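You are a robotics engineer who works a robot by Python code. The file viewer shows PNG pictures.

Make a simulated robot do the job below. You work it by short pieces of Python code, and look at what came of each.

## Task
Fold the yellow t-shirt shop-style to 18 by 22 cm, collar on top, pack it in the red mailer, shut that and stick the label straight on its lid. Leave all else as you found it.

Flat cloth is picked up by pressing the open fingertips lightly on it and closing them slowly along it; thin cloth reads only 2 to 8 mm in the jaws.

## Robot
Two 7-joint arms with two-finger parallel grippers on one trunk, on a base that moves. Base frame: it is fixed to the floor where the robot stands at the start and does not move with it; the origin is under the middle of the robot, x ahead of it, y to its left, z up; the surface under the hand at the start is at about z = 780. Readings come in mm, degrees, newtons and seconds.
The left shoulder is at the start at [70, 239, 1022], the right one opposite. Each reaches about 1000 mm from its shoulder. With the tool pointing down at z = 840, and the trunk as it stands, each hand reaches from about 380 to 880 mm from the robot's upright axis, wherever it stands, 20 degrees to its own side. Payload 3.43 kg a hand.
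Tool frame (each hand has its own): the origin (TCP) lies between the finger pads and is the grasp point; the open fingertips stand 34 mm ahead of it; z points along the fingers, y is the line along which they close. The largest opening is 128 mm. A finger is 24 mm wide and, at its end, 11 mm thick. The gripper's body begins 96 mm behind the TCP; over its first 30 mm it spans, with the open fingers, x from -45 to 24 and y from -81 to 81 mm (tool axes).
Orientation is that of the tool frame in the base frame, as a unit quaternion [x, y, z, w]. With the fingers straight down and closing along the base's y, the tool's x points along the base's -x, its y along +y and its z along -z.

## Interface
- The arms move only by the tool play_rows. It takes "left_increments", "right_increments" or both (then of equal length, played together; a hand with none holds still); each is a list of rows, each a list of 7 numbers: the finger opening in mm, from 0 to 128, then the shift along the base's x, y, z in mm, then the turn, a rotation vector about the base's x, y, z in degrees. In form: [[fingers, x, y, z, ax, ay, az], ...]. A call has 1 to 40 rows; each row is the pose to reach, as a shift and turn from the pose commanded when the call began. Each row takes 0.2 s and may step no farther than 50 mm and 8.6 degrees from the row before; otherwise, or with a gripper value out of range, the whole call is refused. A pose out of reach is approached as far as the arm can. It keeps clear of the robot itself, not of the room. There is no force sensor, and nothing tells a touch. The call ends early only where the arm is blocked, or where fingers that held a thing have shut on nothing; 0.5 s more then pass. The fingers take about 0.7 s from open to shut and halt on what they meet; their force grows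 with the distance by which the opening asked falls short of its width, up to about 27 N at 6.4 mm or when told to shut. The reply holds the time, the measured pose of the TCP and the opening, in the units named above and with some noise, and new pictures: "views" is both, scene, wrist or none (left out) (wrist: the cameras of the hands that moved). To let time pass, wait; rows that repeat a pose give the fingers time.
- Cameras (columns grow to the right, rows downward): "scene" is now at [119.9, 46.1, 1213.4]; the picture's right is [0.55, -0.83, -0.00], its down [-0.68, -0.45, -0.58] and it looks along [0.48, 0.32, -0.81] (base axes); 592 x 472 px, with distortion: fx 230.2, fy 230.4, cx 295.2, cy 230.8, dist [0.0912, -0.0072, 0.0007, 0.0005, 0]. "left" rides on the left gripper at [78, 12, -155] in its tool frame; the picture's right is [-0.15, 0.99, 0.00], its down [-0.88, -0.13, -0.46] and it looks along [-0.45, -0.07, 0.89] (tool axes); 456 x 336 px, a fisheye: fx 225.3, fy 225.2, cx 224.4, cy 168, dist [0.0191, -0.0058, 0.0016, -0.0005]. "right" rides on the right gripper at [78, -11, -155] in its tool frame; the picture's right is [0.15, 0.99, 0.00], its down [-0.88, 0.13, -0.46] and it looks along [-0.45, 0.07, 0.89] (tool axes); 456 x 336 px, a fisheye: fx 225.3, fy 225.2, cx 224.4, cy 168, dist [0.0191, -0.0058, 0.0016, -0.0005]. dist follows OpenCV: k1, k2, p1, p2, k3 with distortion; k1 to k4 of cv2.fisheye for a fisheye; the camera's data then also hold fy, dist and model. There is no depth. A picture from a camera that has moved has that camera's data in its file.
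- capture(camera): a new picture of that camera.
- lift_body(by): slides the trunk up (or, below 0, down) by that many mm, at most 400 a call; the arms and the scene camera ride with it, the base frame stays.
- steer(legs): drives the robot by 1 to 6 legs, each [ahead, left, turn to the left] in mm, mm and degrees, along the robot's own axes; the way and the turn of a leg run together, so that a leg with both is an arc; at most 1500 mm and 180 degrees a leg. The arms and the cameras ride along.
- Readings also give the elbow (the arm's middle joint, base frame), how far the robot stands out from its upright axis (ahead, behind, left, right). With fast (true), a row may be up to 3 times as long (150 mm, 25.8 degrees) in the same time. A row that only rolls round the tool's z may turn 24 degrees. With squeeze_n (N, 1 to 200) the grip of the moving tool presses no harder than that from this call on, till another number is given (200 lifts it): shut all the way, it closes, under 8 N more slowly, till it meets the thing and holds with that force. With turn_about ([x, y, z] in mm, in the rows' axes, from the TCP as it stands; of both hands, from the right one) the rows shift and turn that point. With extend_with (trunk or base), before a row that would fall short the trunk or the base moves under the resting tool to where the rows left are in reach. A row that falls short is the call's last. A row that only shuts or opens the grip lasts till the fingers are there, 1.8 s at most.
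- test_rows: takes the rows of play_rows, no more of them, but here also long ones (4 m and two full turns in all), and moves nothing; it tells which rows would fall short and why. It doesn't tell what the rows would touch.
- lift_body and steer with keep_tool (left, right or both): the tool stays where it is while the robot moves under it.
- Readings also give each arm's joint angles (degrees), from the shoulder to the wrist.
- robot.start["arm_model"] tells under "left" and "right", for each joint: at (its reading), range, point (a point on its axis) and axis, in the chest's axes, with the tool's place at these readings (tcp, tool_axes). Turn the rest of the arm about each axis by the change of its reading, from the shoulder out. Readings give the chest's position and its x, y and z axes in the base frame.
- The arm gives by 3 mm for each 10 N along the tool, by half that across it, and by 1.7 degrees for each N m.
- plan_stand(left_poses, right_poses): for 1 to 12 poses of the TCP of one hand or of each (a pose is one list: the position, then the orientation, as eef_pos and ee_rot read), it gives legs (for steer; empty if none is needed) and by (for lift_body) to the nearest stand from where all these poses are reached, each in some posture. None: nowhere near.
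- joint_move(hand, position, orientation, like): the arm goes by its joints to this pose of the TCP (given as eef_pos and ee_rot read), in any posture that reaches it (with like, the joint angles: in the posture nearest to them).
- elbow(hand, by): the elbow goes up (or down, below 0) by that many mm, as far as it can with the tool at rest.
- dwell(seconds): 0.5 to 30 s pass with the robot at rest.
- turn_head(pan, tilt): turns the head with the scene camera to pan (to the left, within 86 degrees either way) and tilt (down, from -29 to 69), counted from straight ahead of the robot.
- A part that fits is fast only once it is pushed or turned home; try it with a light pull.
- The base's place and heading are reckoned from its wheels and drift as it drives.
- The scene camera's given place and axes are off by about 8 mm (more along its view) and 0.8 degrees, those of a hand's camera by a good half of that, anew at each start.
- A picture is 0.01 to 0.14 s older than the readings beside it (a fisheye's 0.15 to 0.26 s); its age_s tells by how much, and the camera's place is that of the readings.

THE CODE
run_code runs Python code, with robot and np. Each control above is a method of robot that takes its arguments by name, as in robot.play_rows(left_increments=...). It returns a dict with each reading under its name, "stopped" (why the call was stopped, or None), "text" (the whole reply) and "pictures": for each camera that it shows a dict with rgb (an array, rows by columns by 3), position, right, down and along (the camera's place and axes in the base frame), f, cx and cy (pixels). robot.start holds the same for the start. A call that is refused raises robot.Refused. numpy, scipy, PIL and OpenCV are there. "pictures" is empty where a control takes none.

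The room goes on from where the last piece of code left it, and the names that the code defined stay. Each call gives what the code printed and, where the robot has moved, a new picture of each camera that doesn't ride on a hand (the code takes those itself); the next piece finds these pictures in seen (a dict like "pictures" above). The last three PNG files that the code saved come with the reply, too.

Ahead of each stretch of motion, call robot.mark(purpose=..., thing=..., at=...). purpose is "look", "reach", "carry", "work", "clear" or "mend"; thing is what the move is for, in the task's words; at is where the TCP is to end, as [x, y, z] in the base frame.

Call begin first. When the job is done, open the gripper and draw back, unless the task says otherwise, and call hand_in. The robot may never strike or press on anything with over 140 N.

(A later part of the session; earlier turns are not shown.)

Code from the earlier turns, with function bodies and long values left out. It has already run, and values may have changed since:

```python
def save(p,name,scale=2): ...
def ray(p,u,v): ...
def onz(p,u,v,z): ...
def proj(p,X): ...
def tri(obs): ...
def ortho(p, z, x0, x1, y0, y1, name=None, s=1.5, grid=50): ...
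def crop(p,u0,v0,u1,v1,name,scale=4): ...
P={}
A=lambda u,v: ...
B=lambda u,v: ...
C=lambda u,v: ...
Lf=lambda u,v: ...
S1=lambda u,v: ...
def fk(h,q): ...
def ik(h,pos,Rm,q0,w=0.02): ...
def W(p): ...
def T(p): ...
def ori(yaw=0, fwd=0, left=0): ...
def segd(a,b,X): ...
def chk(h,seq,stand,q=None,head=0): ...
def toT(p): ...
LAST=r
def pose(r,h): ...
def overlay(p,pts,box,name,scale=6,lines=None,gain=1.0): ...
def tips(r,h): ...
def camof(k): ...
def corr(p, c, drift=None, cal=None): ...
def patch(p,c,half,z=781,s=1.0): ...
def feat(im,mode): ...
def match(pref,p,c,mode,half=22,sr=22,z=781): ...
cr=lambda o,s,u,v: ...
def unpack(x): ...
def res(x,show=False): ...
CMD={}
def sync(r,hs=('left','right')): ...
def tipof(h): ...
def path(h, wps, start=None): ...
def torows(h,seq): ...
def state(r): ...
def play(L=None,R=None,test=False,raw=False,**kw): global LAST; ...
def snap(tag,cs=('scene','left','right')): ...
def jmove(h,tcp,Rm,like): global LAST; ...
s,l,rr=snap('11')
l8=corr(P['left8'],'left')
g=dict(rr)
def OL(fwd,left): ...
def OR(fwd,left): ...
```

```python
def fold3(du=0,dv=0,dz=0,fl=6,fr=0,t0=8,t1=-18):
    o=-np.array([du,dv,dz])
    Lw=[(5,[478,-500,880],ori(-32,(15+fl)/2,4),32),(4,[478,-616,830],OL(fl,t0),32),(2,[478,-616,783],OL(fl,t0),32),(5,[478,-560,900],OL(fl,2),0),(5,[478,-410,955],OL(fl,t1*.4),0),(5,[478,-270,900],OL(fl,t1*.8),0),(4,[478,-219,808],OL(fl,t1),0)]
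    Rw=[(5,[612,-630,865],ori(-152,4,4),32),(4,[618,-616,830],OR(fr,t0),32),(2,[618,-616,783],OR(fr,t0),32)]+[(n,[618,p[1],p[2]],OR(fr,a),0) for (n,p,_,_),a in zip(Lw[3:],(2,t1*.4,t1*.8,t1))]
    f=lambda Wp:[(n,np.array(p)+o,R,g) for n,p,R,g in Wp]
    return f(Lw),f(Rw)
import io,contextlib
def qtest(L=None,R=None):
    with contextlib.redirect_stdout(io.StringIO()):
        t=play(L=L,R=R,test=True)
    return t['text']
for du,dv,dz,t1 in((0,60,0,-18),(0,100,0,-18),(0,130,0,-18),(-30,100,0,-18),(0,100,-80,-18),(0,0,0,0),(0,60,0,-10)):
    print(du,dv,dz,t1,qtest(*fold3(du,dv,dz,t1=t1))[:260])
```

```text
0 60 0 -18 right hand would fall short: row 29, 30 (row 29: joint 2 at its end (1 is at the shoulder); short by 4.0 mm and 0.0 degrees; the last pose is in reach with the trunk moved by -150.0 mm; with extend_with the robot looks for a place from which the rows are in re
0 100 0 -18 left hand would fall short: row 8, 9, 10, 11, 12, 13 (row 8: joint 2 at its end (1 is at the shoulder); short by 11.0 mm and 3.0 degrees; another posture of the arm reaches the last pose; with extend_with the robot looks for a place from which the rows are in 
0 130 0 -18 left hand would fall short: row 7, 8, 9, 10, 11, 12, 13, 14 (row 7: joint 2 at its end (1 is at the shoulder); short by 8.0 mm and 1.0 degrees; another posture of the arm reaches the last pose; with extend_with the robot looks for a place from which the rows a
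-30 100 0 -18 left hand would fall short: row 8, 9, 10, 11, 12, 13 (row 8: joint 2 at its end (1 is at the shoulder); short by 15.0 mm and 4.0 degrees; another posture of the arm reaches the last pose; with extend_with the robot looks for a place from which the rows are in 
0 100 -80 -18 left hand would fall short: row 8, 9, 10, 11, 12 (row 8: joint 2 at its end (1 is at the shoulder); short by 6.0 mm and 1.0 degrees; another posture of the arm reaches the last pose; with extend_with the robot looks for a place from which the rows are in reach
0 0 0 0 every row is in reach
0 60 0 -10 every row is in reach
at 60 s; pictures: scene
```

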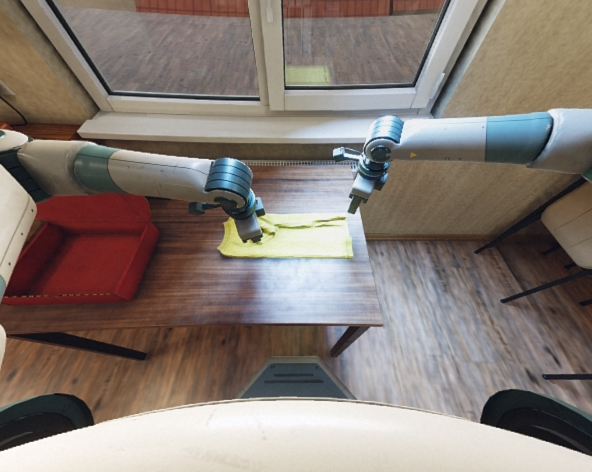

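```python
robot.mark(purpose="reach",thing="yellow t-shirt, the two hem corners",at=W([478,-620,815]).round().tolist())
Lw=[(5,[478,-505,875],ori(-34,9,2),32),(5,[478,-617,815],OL(3,4),32),(3,[478,-617,781.5],OL(3,4),32)]
Rw=[(5,[612,-625,862],ori(-150,4,4),32),(5,[619,-615,815],OR(0,8),32),(3,[619,-615,783],OR(0,8),32)]
t=play(L=Lw,R=Rw,test=True)
if 'every row' in t['text']:
    play(L=Lw,R=Rw)
s,l,rr=snap('12')
def gam(p,g=2.5):
    q=dict(p);q['rgb']=(255*(p['rgb']/255.)**g).astype('uint8');return q
crop(gam(l),120,70,340,230,'l.png',4);crop(gam(rr),120,60,340,220,'r.png',4);crop(s,250,120,420,290,'s.png',5)
```

```text
left max step 42.1 mm 7.2 deg 13 rows
right max step 11.1 mm 7.2 deg 13 rows
every row is in reach
l tip [ 478.  -617.6  783.1] err [ 0.  -0.6  1.6] rot [ 0.2  0.2 -0.1] w 32.5 q [64, -10, -88, 78, 60, -94, 87] elb [ 413. -301. 1067.]
r tip [ 617.2 -617.   784. ] err [-1.8 -2.   1. ] rot [-0.1  0.2  0.3] w 30.4 q [74, 35, -95, 86, -97, 69, 52] elb [ 397. -895. 1147.]
t 62.8 stopped None chest [ -25. -439. 1250.]
at 63 s; pictures: scene, l.png, r.png, s.png
```

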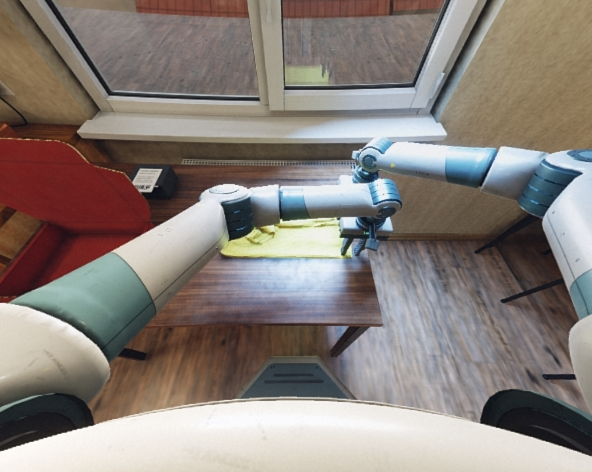

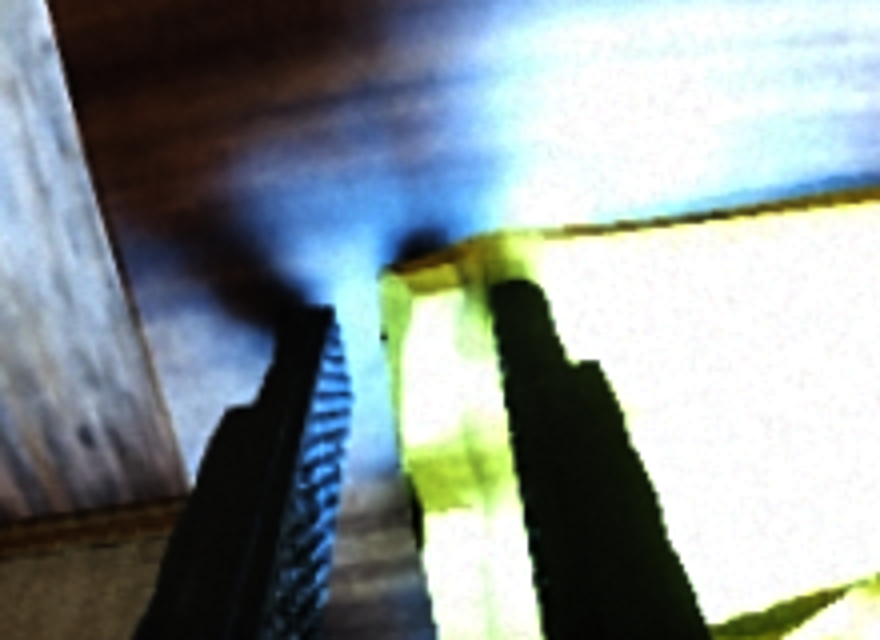

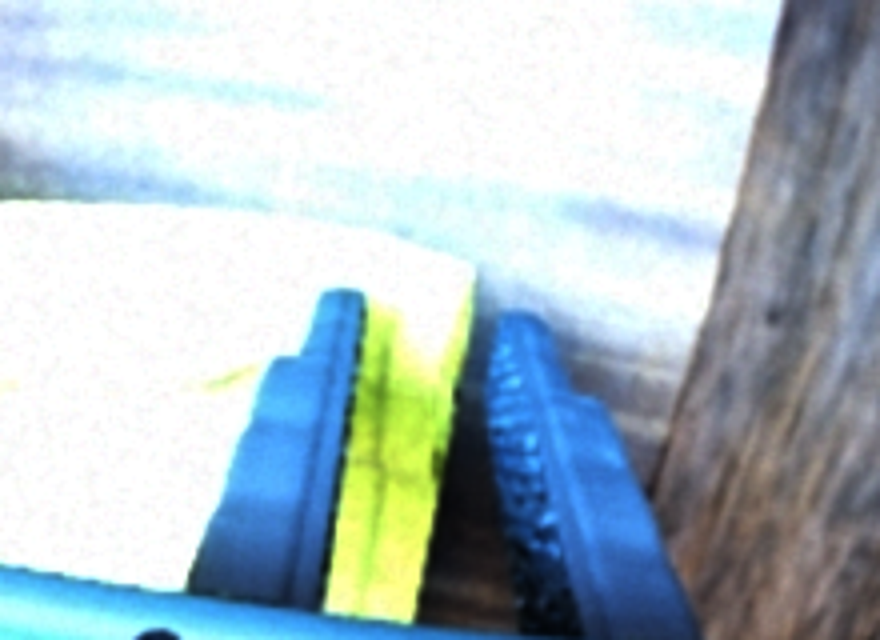

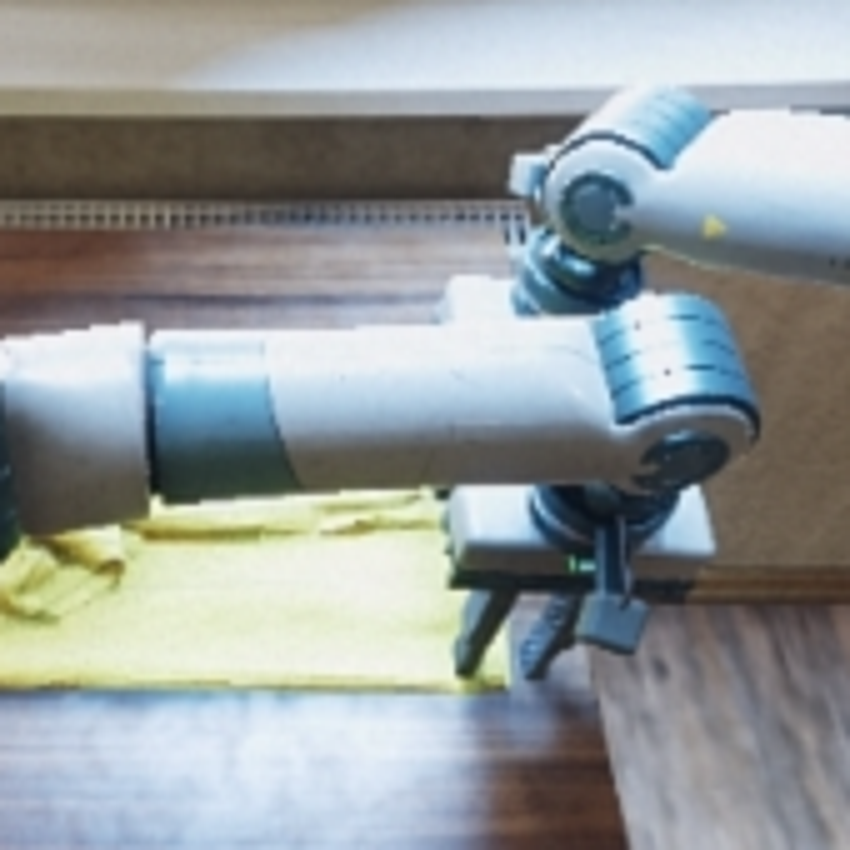

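```python
robot.mark(purpose="work",thing="yellow t-shirt, pinch the hem corners",at=W([478,-608,815]).round().tolist())
play(L=[(5,[478,-605,780.5],None,6),(1,None,None,0)],R=[(5,[619,-603,781.5],None,6),(1,None,None,0)])
s,l,rr=snap('13')
crop(gam(l,1.5),120,70,340,230,'l.png',4);crop(gam(rr),120,60,340,220,'r.png',4)
```

```text
l tip [ 478.3 -606.2  783.8] err [ 0.3 -1.2  3.3] rot [ 0.2  0.2 -0.1] w 5.6 q [64, -8, -88, 80, 60, -95, 87] elb [ 416. -290. 1066.]
r tip [ 617.6 -605.4  783.7] err [-1.4 -2.4  2.2] rot [0.1 0.3 0.1] w 6.8 q [74, 34, -95, 86, -97, 69, 53] elb [ 401. -887. 1145.]
t 69.5 stopped None chest [ -25. -439. 1250.]
at 70 s; pictures: scene, l.png, r.png
```

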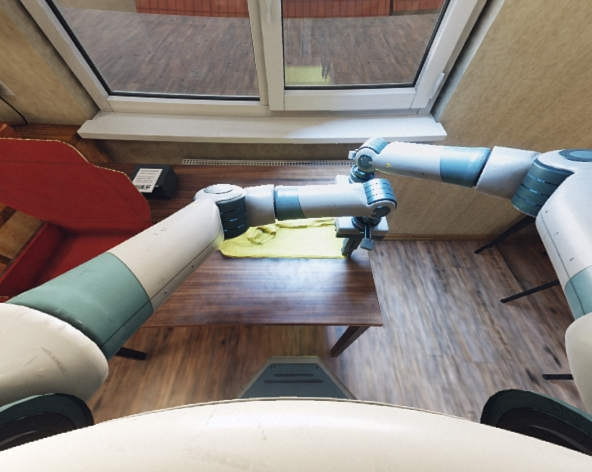

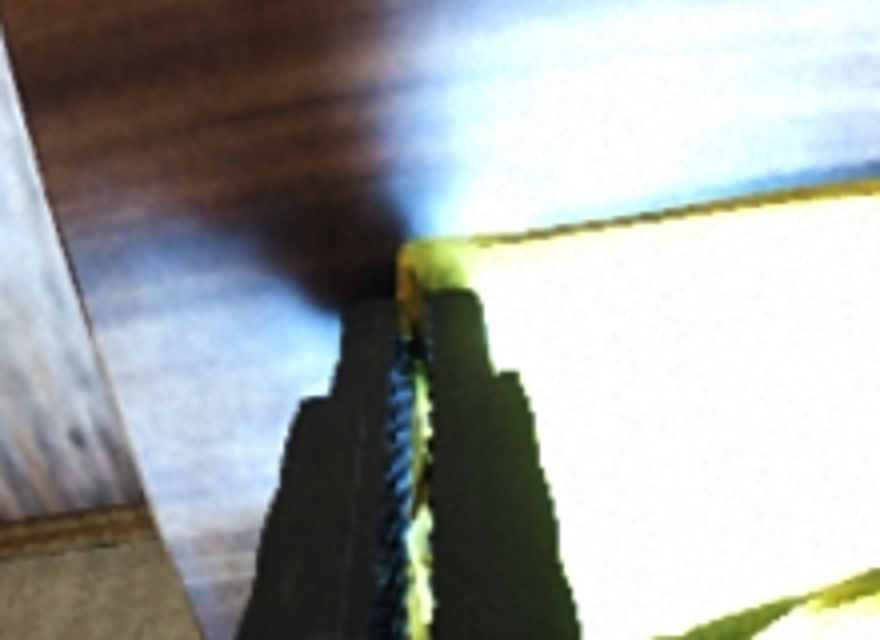

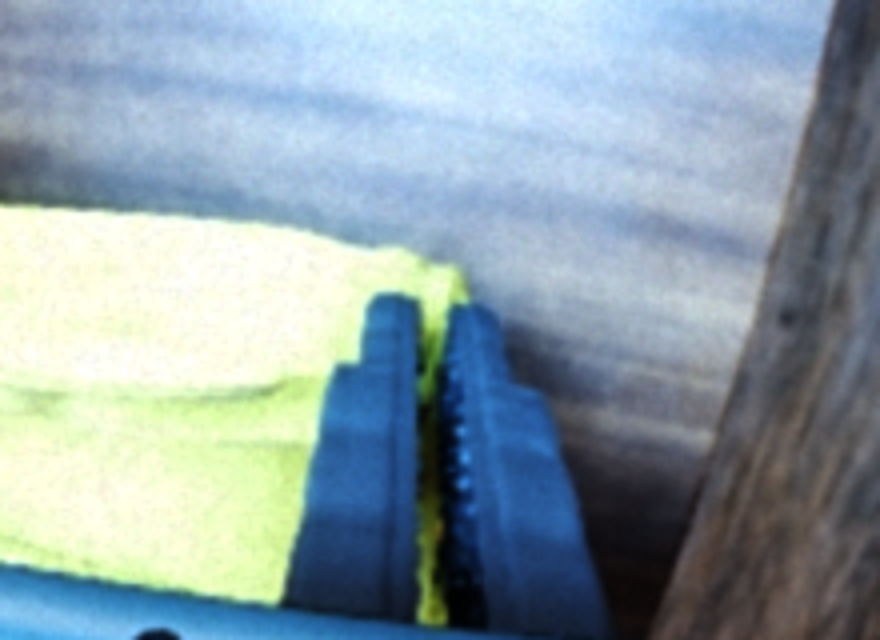

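```python
robot.mark(purpose="work",thing="yellow t-shirt, fold the hem up to the collar",at=W([480,-216,840]).round().tolist())
pts=[(4,-572,848,3),(4,-490,935,1),(4,-410,970,0),(4,-330,925,0),(4,-260,856,0),(4,-216,808,0)]
Lw=[(n,[478+2*min(1,i/3),v,z],OL(3,a),0) for i,(n,v,z,a) in enumerate(pts)]
Rw=[(n,[619,v+1,z+(4 if i==5 else 0)],OR(0,a*2),0) for i,(n,v,z,a) in enumerate(pts)]
t=play(L=Lw,R=Rw,test=True)
if 'every row' in t['text']:
    play(L=Lw,R=Rw)
s,l,rr=snap('14')
save(l,'l.png');save(rr,'r.png');ortho(s,790,350,750,-550,-100,'o.png',s=2)
```

```text
left max step 33.1 mm 0.5 deg 24 rows
right max step 33.4 mm 1.0 deg 24 rows
every row is in reach
l tip [ 479.7 -215.   808. ] err [-0.3  1.   0. ] rot [ 0.2  0.1 -0.1] w 3.7 q [68, 46, -90, 118, 66, -83, 73] elb [ 333.   91. 1129.]
r tip [ 617.6 -215.5  812.3] err [-1.4 -0.5  0.3] rot [-0.1  0.1 -0.1] w 5.6 q [74, -22, -91, 34, -103, 81, 58] elb [ 409. -481. 1146.]
t 75.6 stopped None chest [ -24. -435. 1250.]
at 76 s; pictures: scene, l.png, r.png, o.png
```

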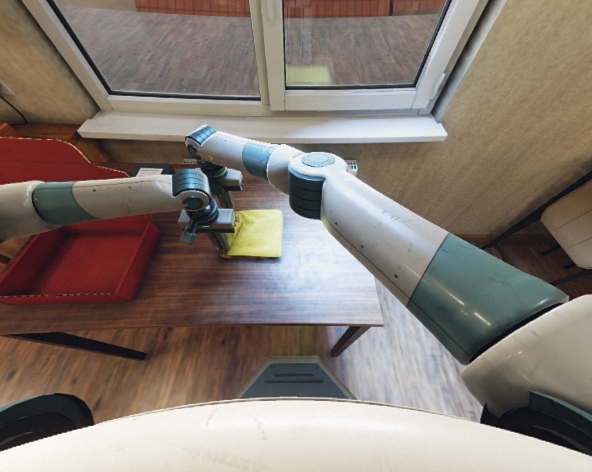

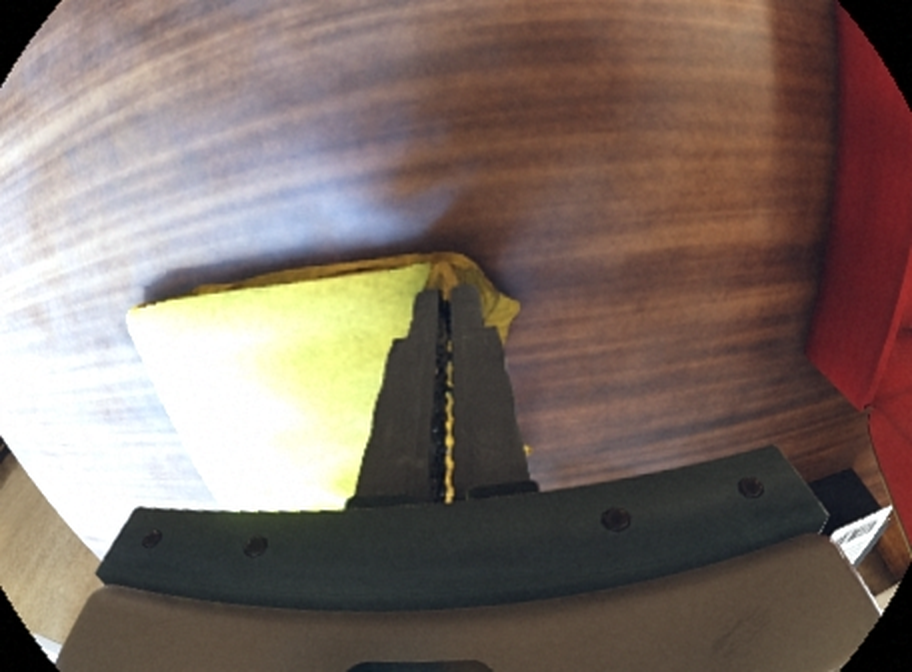

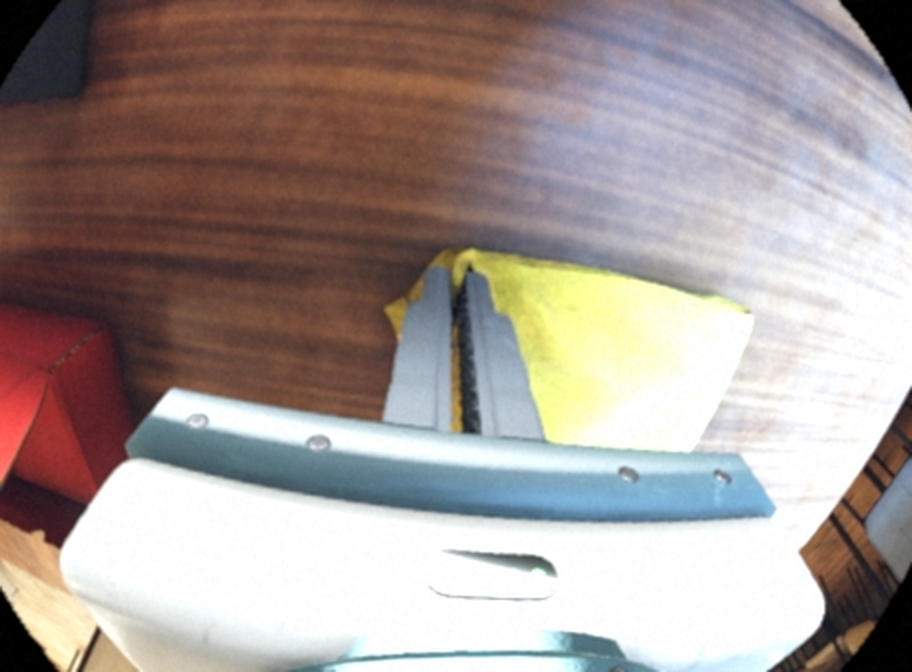

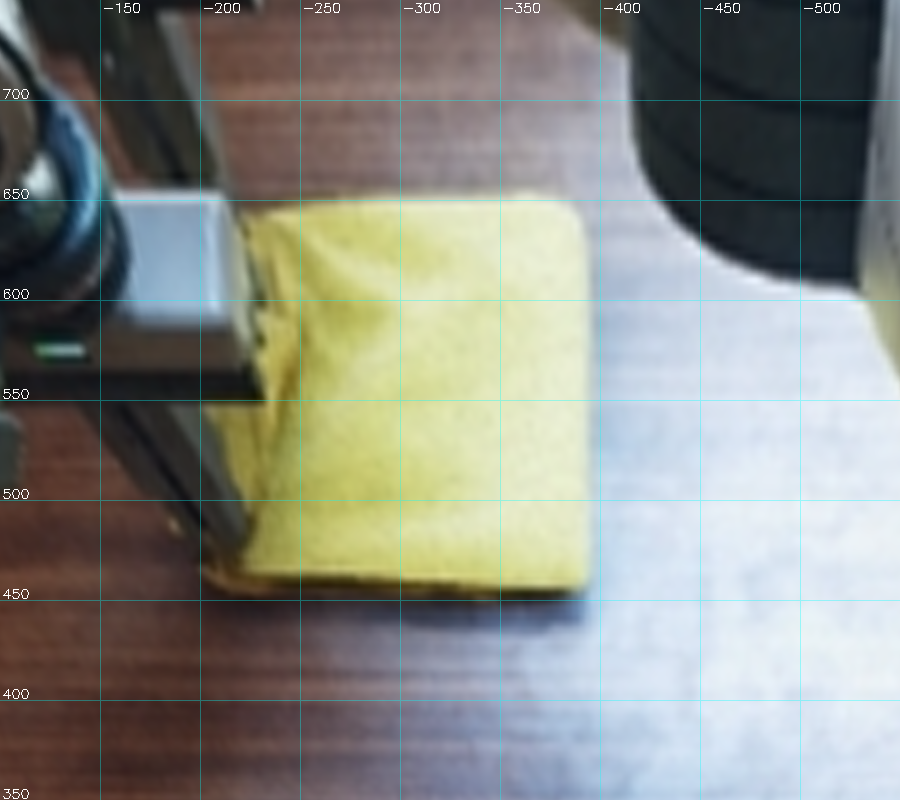

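```python
robot.mark(purpose="clear",thing="yellow t-shirt",at=W([480,-216,890]).round().tolist())
play(L=[(1,None,None,22),(3,[480,-215,850],None,26)],R=[(1,None,None,22),(3,[619,-216,852],None,26)])
robot.mark(purpose="reach",thing="yellow t-shirt, the two corners of the fold end",at=W([484,-392,820]).round().tolist())
Lw=[(7,[484,-392,870],OL(10,3),44)]
Rw=[(7,[612,-391,870],OR(6,3),44)]
t=play(L=Lw,R=Rw,test=True)
if 'every row' in t['text']:
    play(L=Lw,R=Rw)
s,l,rr=snap('15')
save(gam(l,1.5),'l.png');save(gam(rr,1.5),'r.png');ortho(s,790,350,750,-550,-100,'o.png',s=2)
```

```text
l tip [ 480.  -214.9  849.6] err [ 0.   0.1 -0.4] rot [ 0.1  0.2 -0.1] w 24.8 q [71, 47, -87, 121, 70, -86, 74] elb [ 336.   96. 1149.]
r tip [ 617.  -216.3  852.9] err [-2.  -0.3  0.9] rot [-0.2  0.2  0. ] w 24.8 q [78, -20, -90, 39, -101, 84, 61] elb [ 422. -494. 1167.]
t 77.9 stopped None chest [ -24. -435. 1250.]
left max step 25.7 mm 1.1 deg 7 rows
right max step 25.4 mm 1.0 deg 7 rows
every row is in reach
l tip [ 483.6 -391.4  870.1] err [-0.4  0.6  0.1] rot [-0.2  0.   0.2] w 44.6 q [73, 22, -88, 118, 64, -97, 94] elb [ 430.  -67. 1129.]
r tip [ 610.8 -392.4  870.4] err [-1.2 -1.4  0.4] rot [-0.2 -0.  -0. ] w 44.6 q [79, 11, -90, 85, -106, 82, 76] elb [ 461. -722. 1167.]
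t 80.9 stopped None chest [ -24. -437. 1249.]
at 81 s; pictures: scene, l.png, r.png, o.png
```

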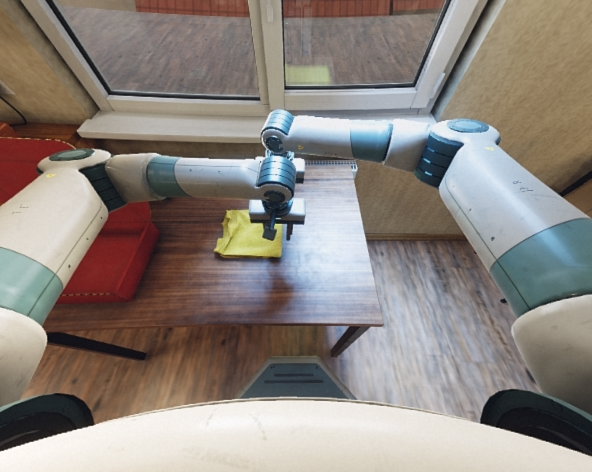

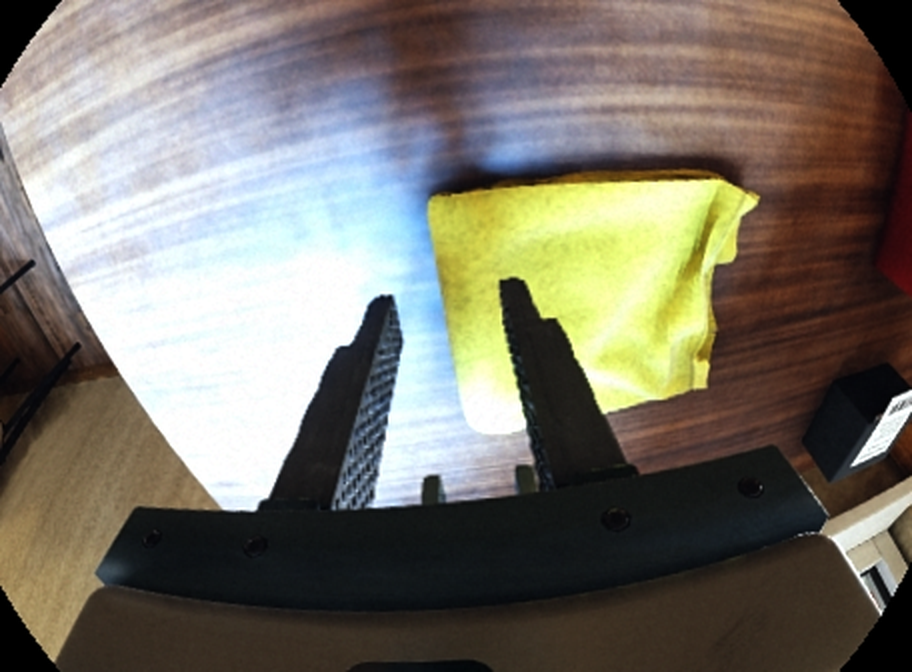

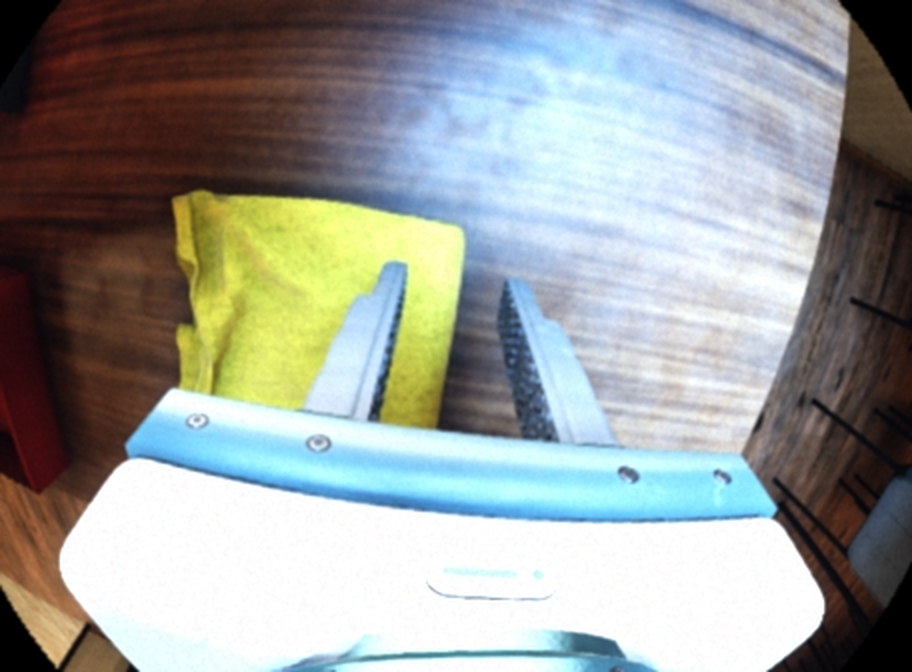

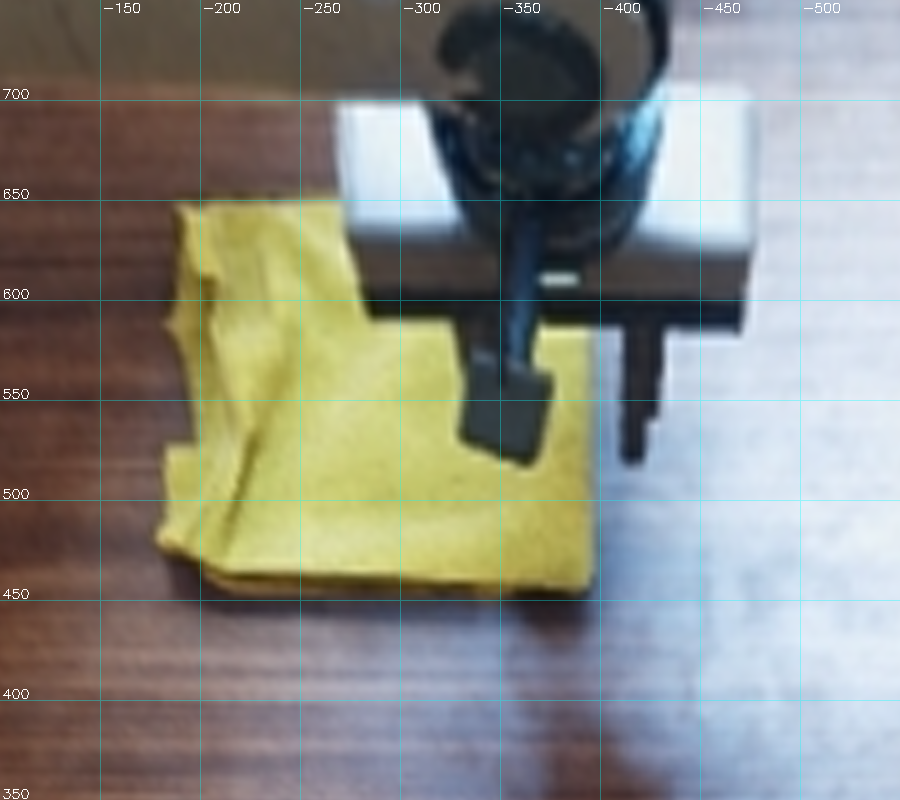

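```python
print(tri([(l,475/2,432/2),(rr,462/2,228/2)]), onz(l,430/2,197/2,795),onz(l,757/2,198/2,795),onz(rr,174/2,198/2,800))
ST=T(LAST['chest position']);print(ST)
def boxseq(su,sv,dz=0,fl=24,fr=20,e=-8):
    o=-np.array([su-ST[0],sv-ST[1],dz])
    pts=[(1,-30,1030,0),(4,80,985,-5),(4,180,890,e),(4,255,805,e)]
    Lw=[(n,np.array([377,v,z])+o,OL(fl,a),0) for n,v,z,a in pts]
    Rw=[(n,np.array([507,v,z])+o,OR(fr,a),0) for n,v,z,a in pts]
    return Lw,Rw
for su,sv,dz in((-100,110,0),(-130,110,0),(-160,110,0),(-130,150,0),(-160,150,0),(-130,130,-80)):
    print(su,sv,dz,qtest(*boxseq(su,sv,dz))[:300])
```

```text
(array([ 633.9, -390.7,  809.4]), [1.5, 1.5]) [ 455.89748502 -392.99318392  795.        ] [ 477.98548185 -176.2128868   795.        ] [ 632.10590078 -192.58497878  800.        ]
[ -24.08171789 -436.67959749 1249.3       ]
-100 110 0 every row is in reach
-130 110 0 every row is in reach
-160 110 0 every row is in reach
-130 150 0 every row is in reach
-160 150 0 every row is in reach
-130 130 -80 every row is in reach
at 81 s; pictures: scene
```

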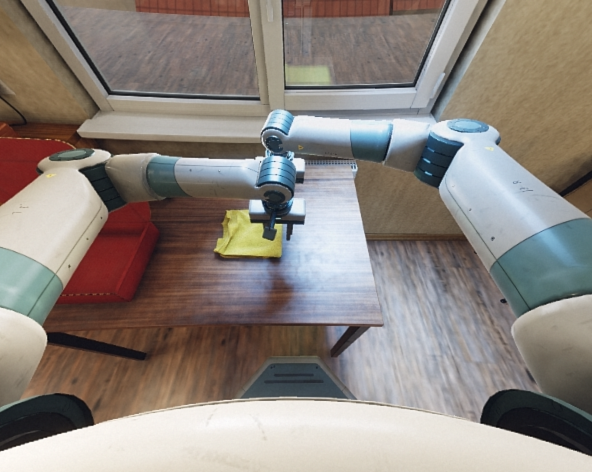

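```python
Lw=[(3,[481,-385,810],OL(13,8),44),(3,[481,-385,785],OL(14,9),44)]
Rw=[(3,[612,-382,810],OR(9,8),44),(3,[612,-382,784],OR(10,9),44)]
t=play(L=Lw,R=Rw,test=True)
if 'every row' in t['text']:
    play(L=Lw,R=Rw)
s,l,rr=snap('16')
crop(gam(l,1.5),120,70,340,230,'l.png',4);crop(gam(rr,1.5),120,60,340,220,'r.png',4)
```

```text
left max step 24.8 mm 1.9 deg 6 rows
right max step 24.6 mm 1.9 deg 6 rows
every row is in reach
l tip [ 481.1 -385.3  788.1] err [ 0.1 -0.3  3.1] rot [-0.1  0.1  0.2] w 44.3 q [67, 18, -97, 113, 52, -96, 95] elb [ 421.  -90. 1087.]
r tip [ 610.6 -382.9  787.2] err [-1.4 -0.9  3.2] rot [ 0.  -0.   0.1] w 45.0 q [70, 13, -92, 85, -116, 71, 77] elb [ 442. -737. 1109.]
t 82.6 stopped None chest [ -25. -437. 1251.]
at 83 s; pictures: scene, l.png, r.png
```

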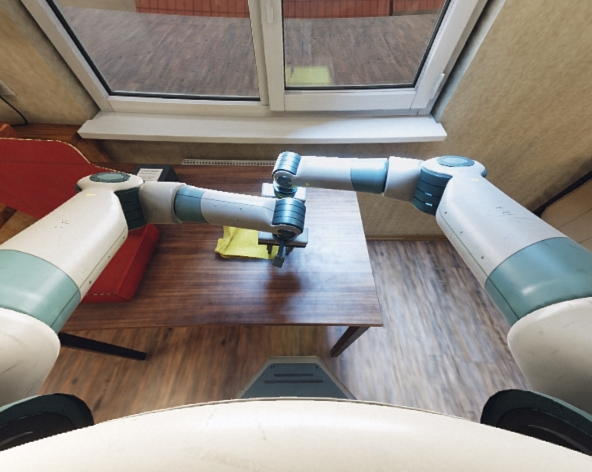

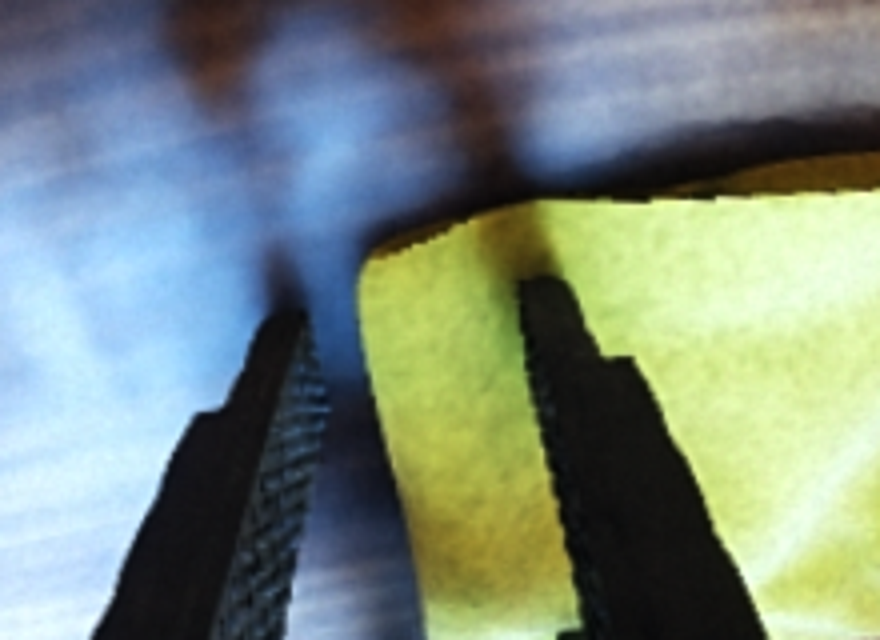

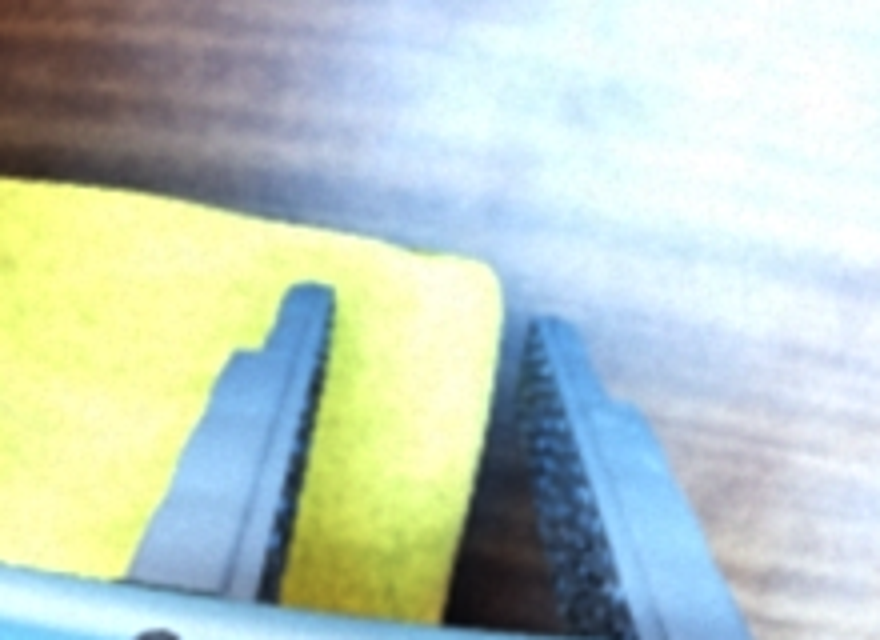

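```python
robot.mark(purpose="work",thing="yellow t-shirt, pinch the fold end",at=W([473,-381,818]).round().tolist())
play(L=[(6,[481,-376,785.5],None,9),(1,None,None,0)],R=[(6,[612,-373,785],None,9),(1,None,None,0)])
s,l,rr=snap('17')
crop(gam(l,1.5),120,70,340,230,'l.png',4);crop(gam(rr,1.5),120,60,340,220,'r.png',4)
```

```text
STOPPED t: 84.8
left_eef_pos: [517.6, -319.8, 822.1]
left_ee_rot: [-0.054, 0.988, 0.086, 0.116]
left_grip_width: 13.6
left_joint angles: [67.4, 19.4, -97.0, 113.9, 51.4, -96.4, 95.1]
left_elbow: [427.0, -29.0, 1088.0]
right_eef_pos: [648.1, -300.2, 823.1]
right_ee_rot: [0.992, 0.056, 0.081, -0.084]
right_grip_width: 13.0
right_joint angles: [70.7, 11.9, -92.1, 84.9, -116.3, 71.3, 77.6]
right_elbow: [533.0, -667.0, 1109.0]
left joints allow a turn about the tool's z of: [290.0, -100.0]
right joints allow a turn about the tool's z of: [130.0, -250.0]
trunk travel left (down, up): [-731.0, 209.0]
robot x, y, heading: [26.8, -439.2, 7.8]
stands out: [700.0, 300.0, 420.0, 360.0]
chest position: [30.8, -436.7, 1250.8]
chest axes: [[0.9911, 0.1333, -0.0039], [-0.1333, 0.9911, 0.0], [0.0039, 0.0005, 1.0]]
head pan, tilt: [0.0, 54.9]
stopped in row 5 (right hand): the held thing left the tool; the commanded pose is now the measured one
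l tip [ 481.  -377.8  789.5] err [-0.  -1.8  4. ] rot [0.1 0.  0.1] w 13.6 q [67, 19, -97, 114, 51, -96, 95] elb [ 420.  -83. 1088.]
r tip [ 610.6 -374.8  790. ] err [-1.4 -1.8  5. ] rot [ 0.1  0.1 -0. ] w 13.0 q [71, 12, -92, 85, -116, 71, 78] elb [ 444. -729. 1109.]
t 84.8 stopped stopped in row 5 (right hand): the held thing left the tool; the commanded pose is now the measured one chest [ -25. -437. 1251.]
at 85 s; pictures: scene, l.png, r.png
```

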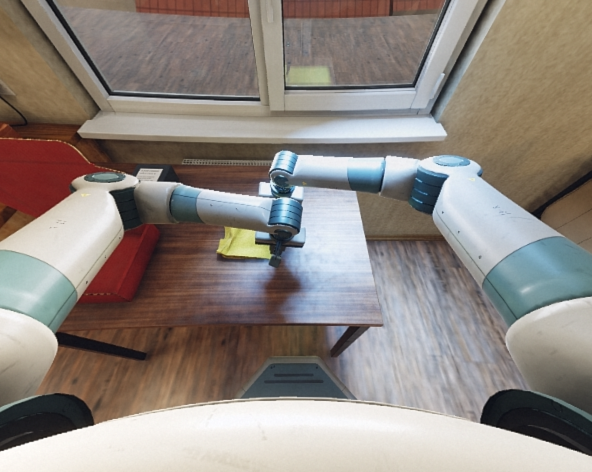

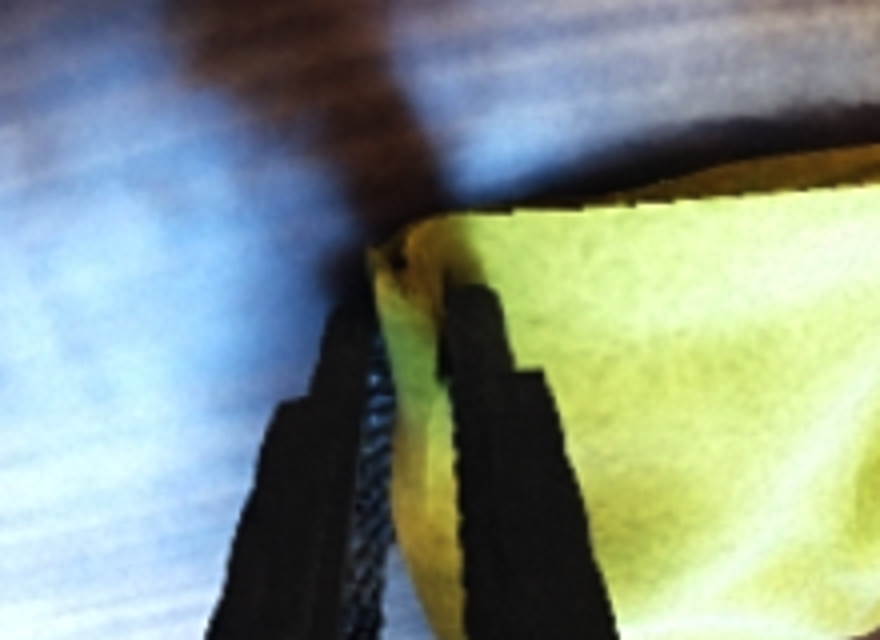

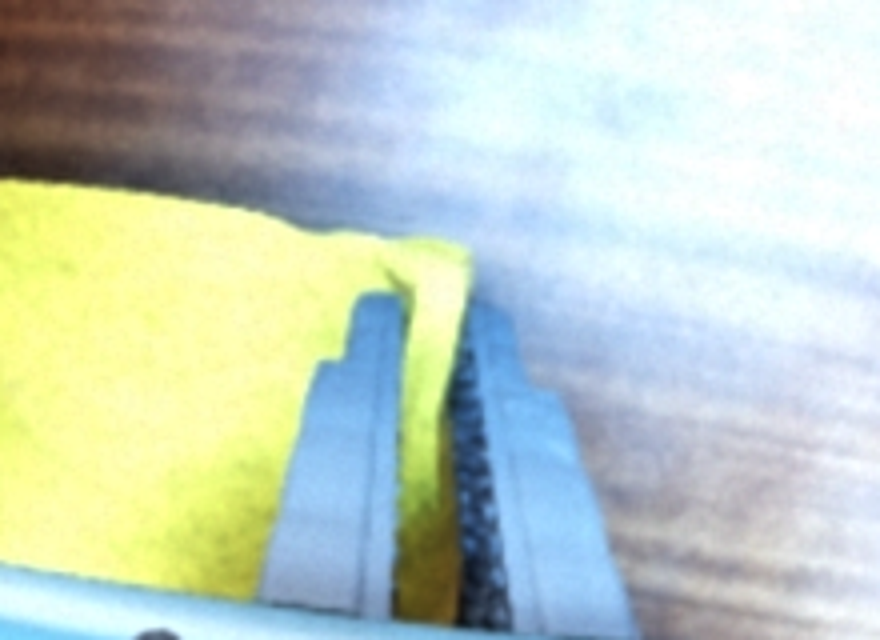

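```python
sync(LAST)
_play=play
def play(L=None,R=None,**kw):
    r=_play(L=L,R=R,**kw)
    if not kw.get('test') and r['stopped']: sync(r)
    return r
play(L=[(1,None,None,0)],R=[(1,None,None,0)])
s,l,rr=snap('18')
crop(gam(l,1.5),120,70,340,230,'l.png',4);crop(gam(rr,1.5),120,60,340,220,'r.png',4)
```

```text
l tip [ 481.1 -377.9  789.7] err [ 0.2 -0.1  0.2] rot [-0.  -0.1 -0. ] w 7.4 q [67, 19, -97, 114, 51, -96, 95] elb [ 420.  -83. 1088.]
r tip [ 610.7 -374.7  790.8] err [0.2 0.1 0.8] rot [ 0.1  0.1 -0.1] w 8.7 q [71, 12, -92, 85, -116, 71, 78] elb [ 444. -729. 1110.]
t 89.9 stopped None chest [ -25. -437. 1251.]
at 90 s; pictures: scene, l.png, r.png
```

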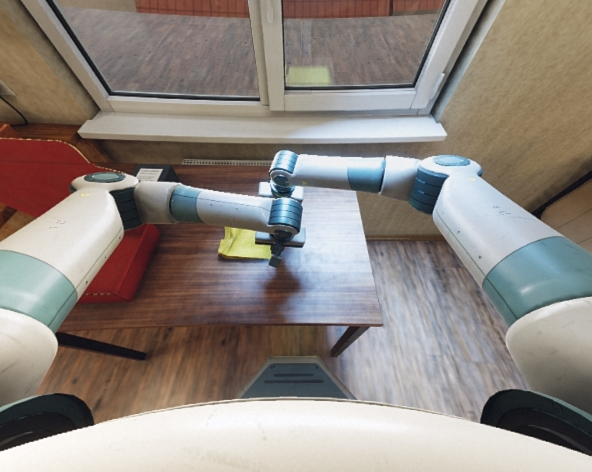

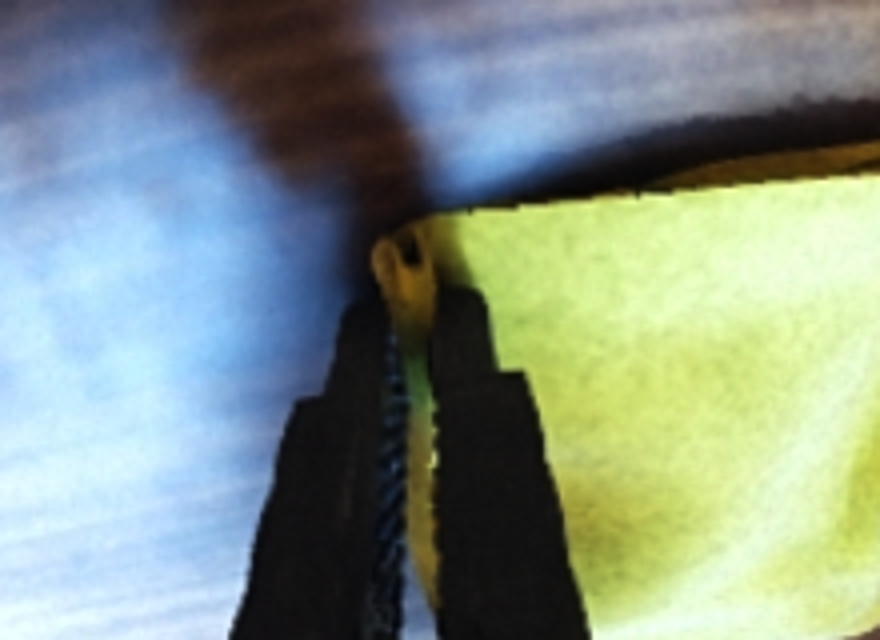

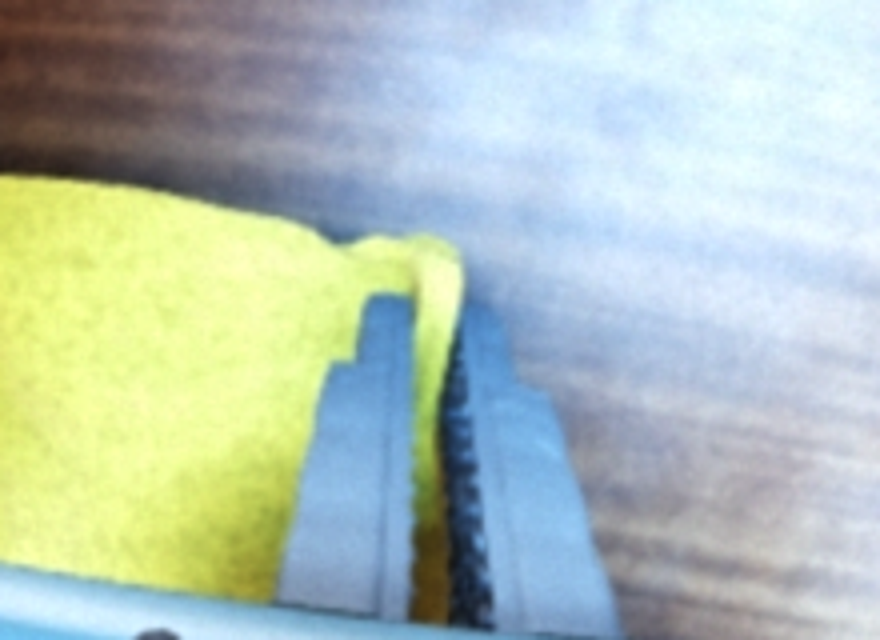

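```python
robot.mark(purpose="carry",thing="folded yellow t-shirt, to the red mailer",at=W([455,-575,1040]).round().tolist())
pts=[(3,480,-385,820,8),(5,472,-470,915,4),(5,464,-555,990,1),(3,462,-572,1005,0)]
Lw=[(n,[u,v,z],OL(14,a),0) for n,u,v,z,a in pts]
Rw=[(n,[u+130,v+2,z+1],OR(10,a),0) for n,u,v,z,a in pts]
t=play(L=Lw,R=Rw,test=True)
if 'every row' in t['text']:
    play(L=Lw,R=Rw)
s,l,rr=snap('19')
save(l,'l.png');save(rr,'r.png');crop(s,250,100,450,300,'s.png',5)
```

```text
left max step 29.4 mm 0.8 deg 16 rows
right max step 29.3 mm 0.8 deg 16 rows
every row is in reach
l tip [ 462.  -571.2 1003.3] err [-0.   0.8 -1.7] rot [0.3 0.1 0. ] w 7.1 q [90, -2, -88, 107, 77, -97, 107] elb [ 466. -241. 1254.]
r tip [ 592.9 -569.6 1004.6] err [ 0.9  0.4 -1.4] rot [ 0.  -0.1 -0. ] w 7.8 q [89, 34, -86, 108, -99, 91, 74] elb [ 418. -883. 1250.]
t 94.4 stopped None chest [ -24. -439. 1251.]
at 95 s; pictures: scene, l.png, r.png, s.png
```

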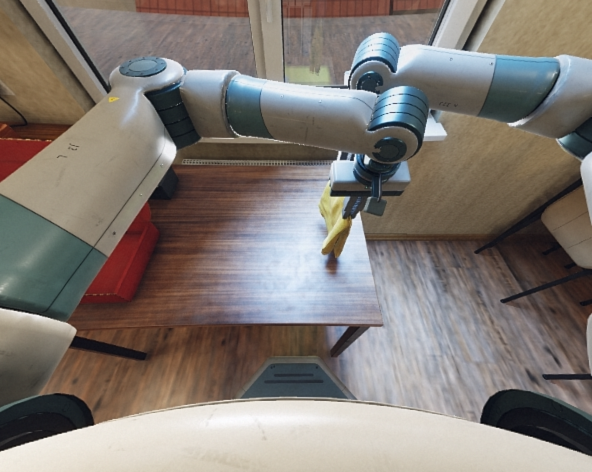

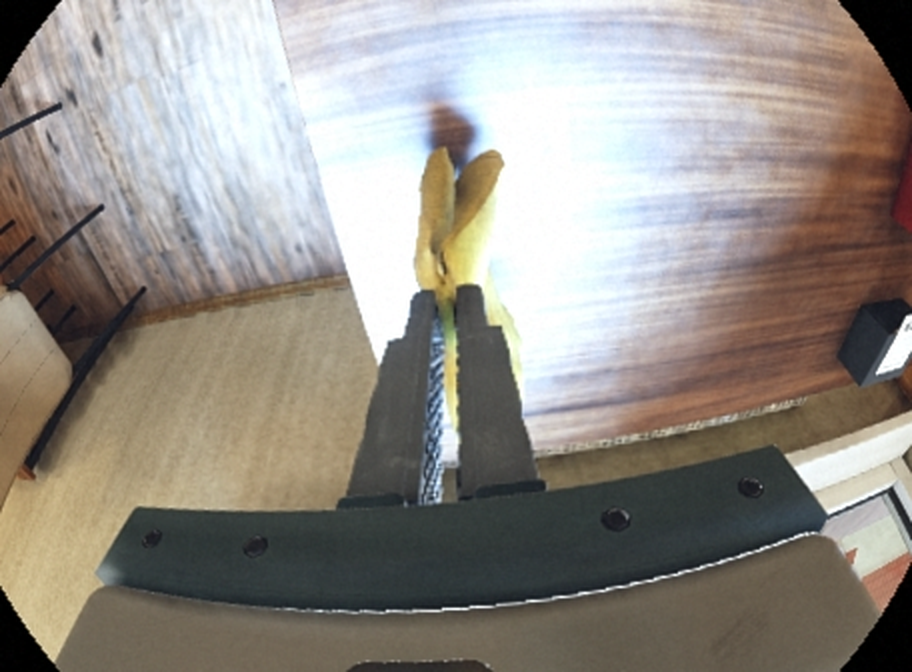

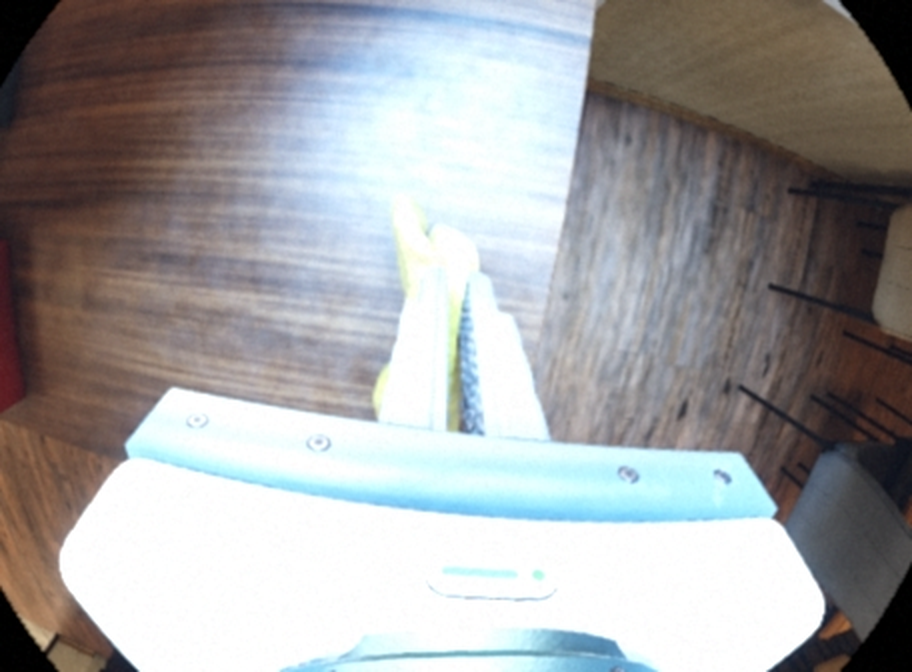

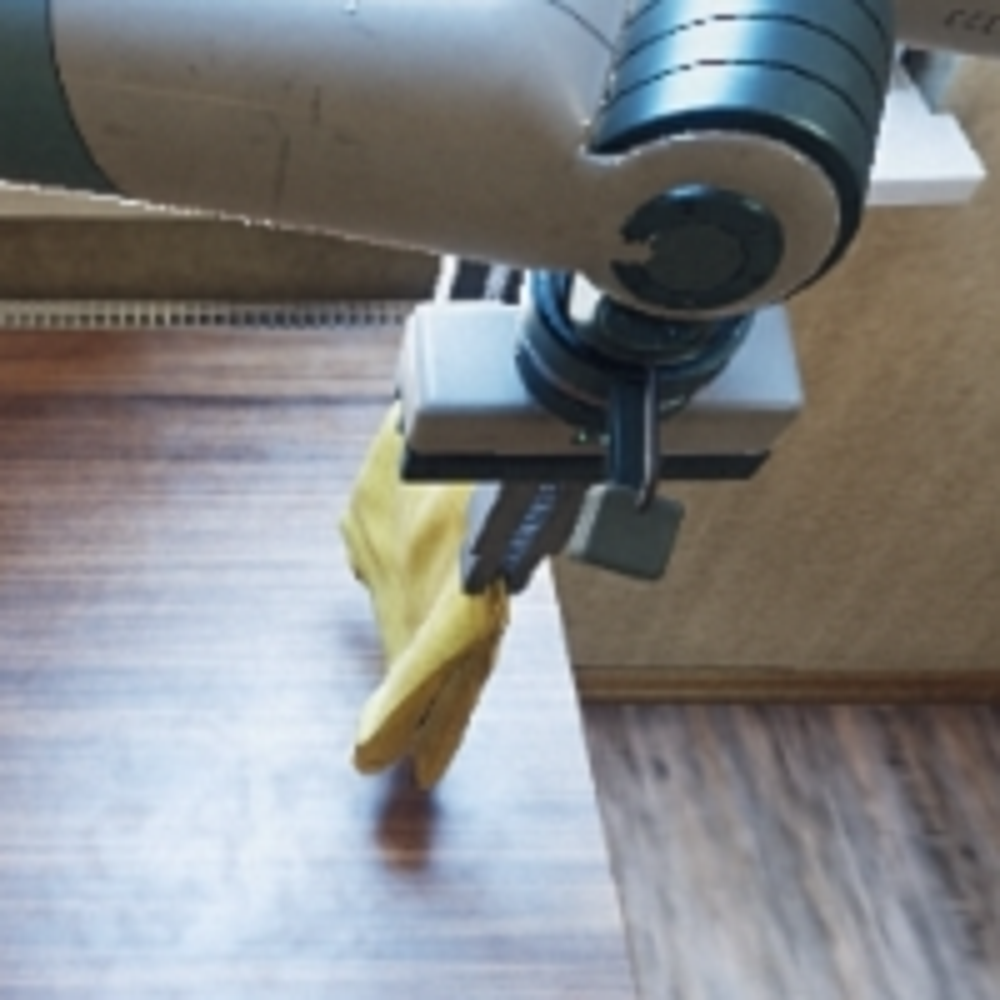

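```python
robot.mark(purpose="carry",thing="folded yellow t-shirt, to the red mailer",at=W([370,-30,1038]).round().tolist())
r=robot.steer(legs=[[-80,540,0]]);LAST=r;print(r['text']);sync(r)
CMD['left'][2]=CMD['right'][2]=0
state(r)
s,l,rr=snap('20')
save(l,'l.png');save(rr,'r.png');save(s,'s.png')
```

```text
t: 98.6
left_eef_pos: [365.4, 30.0, 1036.5]
left_ee_rot: [-0.065, 0.99, 0.01, 0.121]
left_grip_width: 7.1
left_joint angles: [90.2, -1.9, -87.6, 106.7, 77.4, -96.8, 107.3]
left_elbow: [335.0, 358.0, 1254.0]
right_eef_pos: [496.9, 49.1, 1038.2]
right_ee_rot: [0.994, 0.064, 0.088, -0.006]
right_grip_width: 7.8
right_joint angles: [89.4, 33.5, -85.6, 107.6, -99.3, 91.2, 74.0]
right_elbow: [371.0, -284.0, 1250.0]
trunk travel left (down, up): [-731.0, 209.0]
robot x, y, heading: [-133.7, 100.6, 7.9]
stands out: [680.0, 300.0, 300.0, 520.0]
chest position: [-126.1, 99.6, 1250.8]
chest axes: [[0.9907, 0.1361, -0.0044], [-0.1361, 0.9907, 0.0008], [0.0045, -0.0002, 1.0]]
head pan, tilt: [0.0, 54.9]
l tip [ 374.4  -16.5 1003.5] err [-0.  0.  0.] rot [0. 0. 0.] w 7.1 q [90, -2, -88, 107, 77, -97, 107] elb [ 378.  313. 1254.]
r tip [ 505.1  -14.4 1004.7] err [0. 0. 0.] rot [0. 0. 0.] w 7.8 q [89, 34, -86, 108, -99, 91, 74] elb [ 332. -329. 1250.]
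t 98.6 stopped None chest [-112.  115. 1251.]
at 99 s; pictures: scene, l.png, r.png, s.png
```

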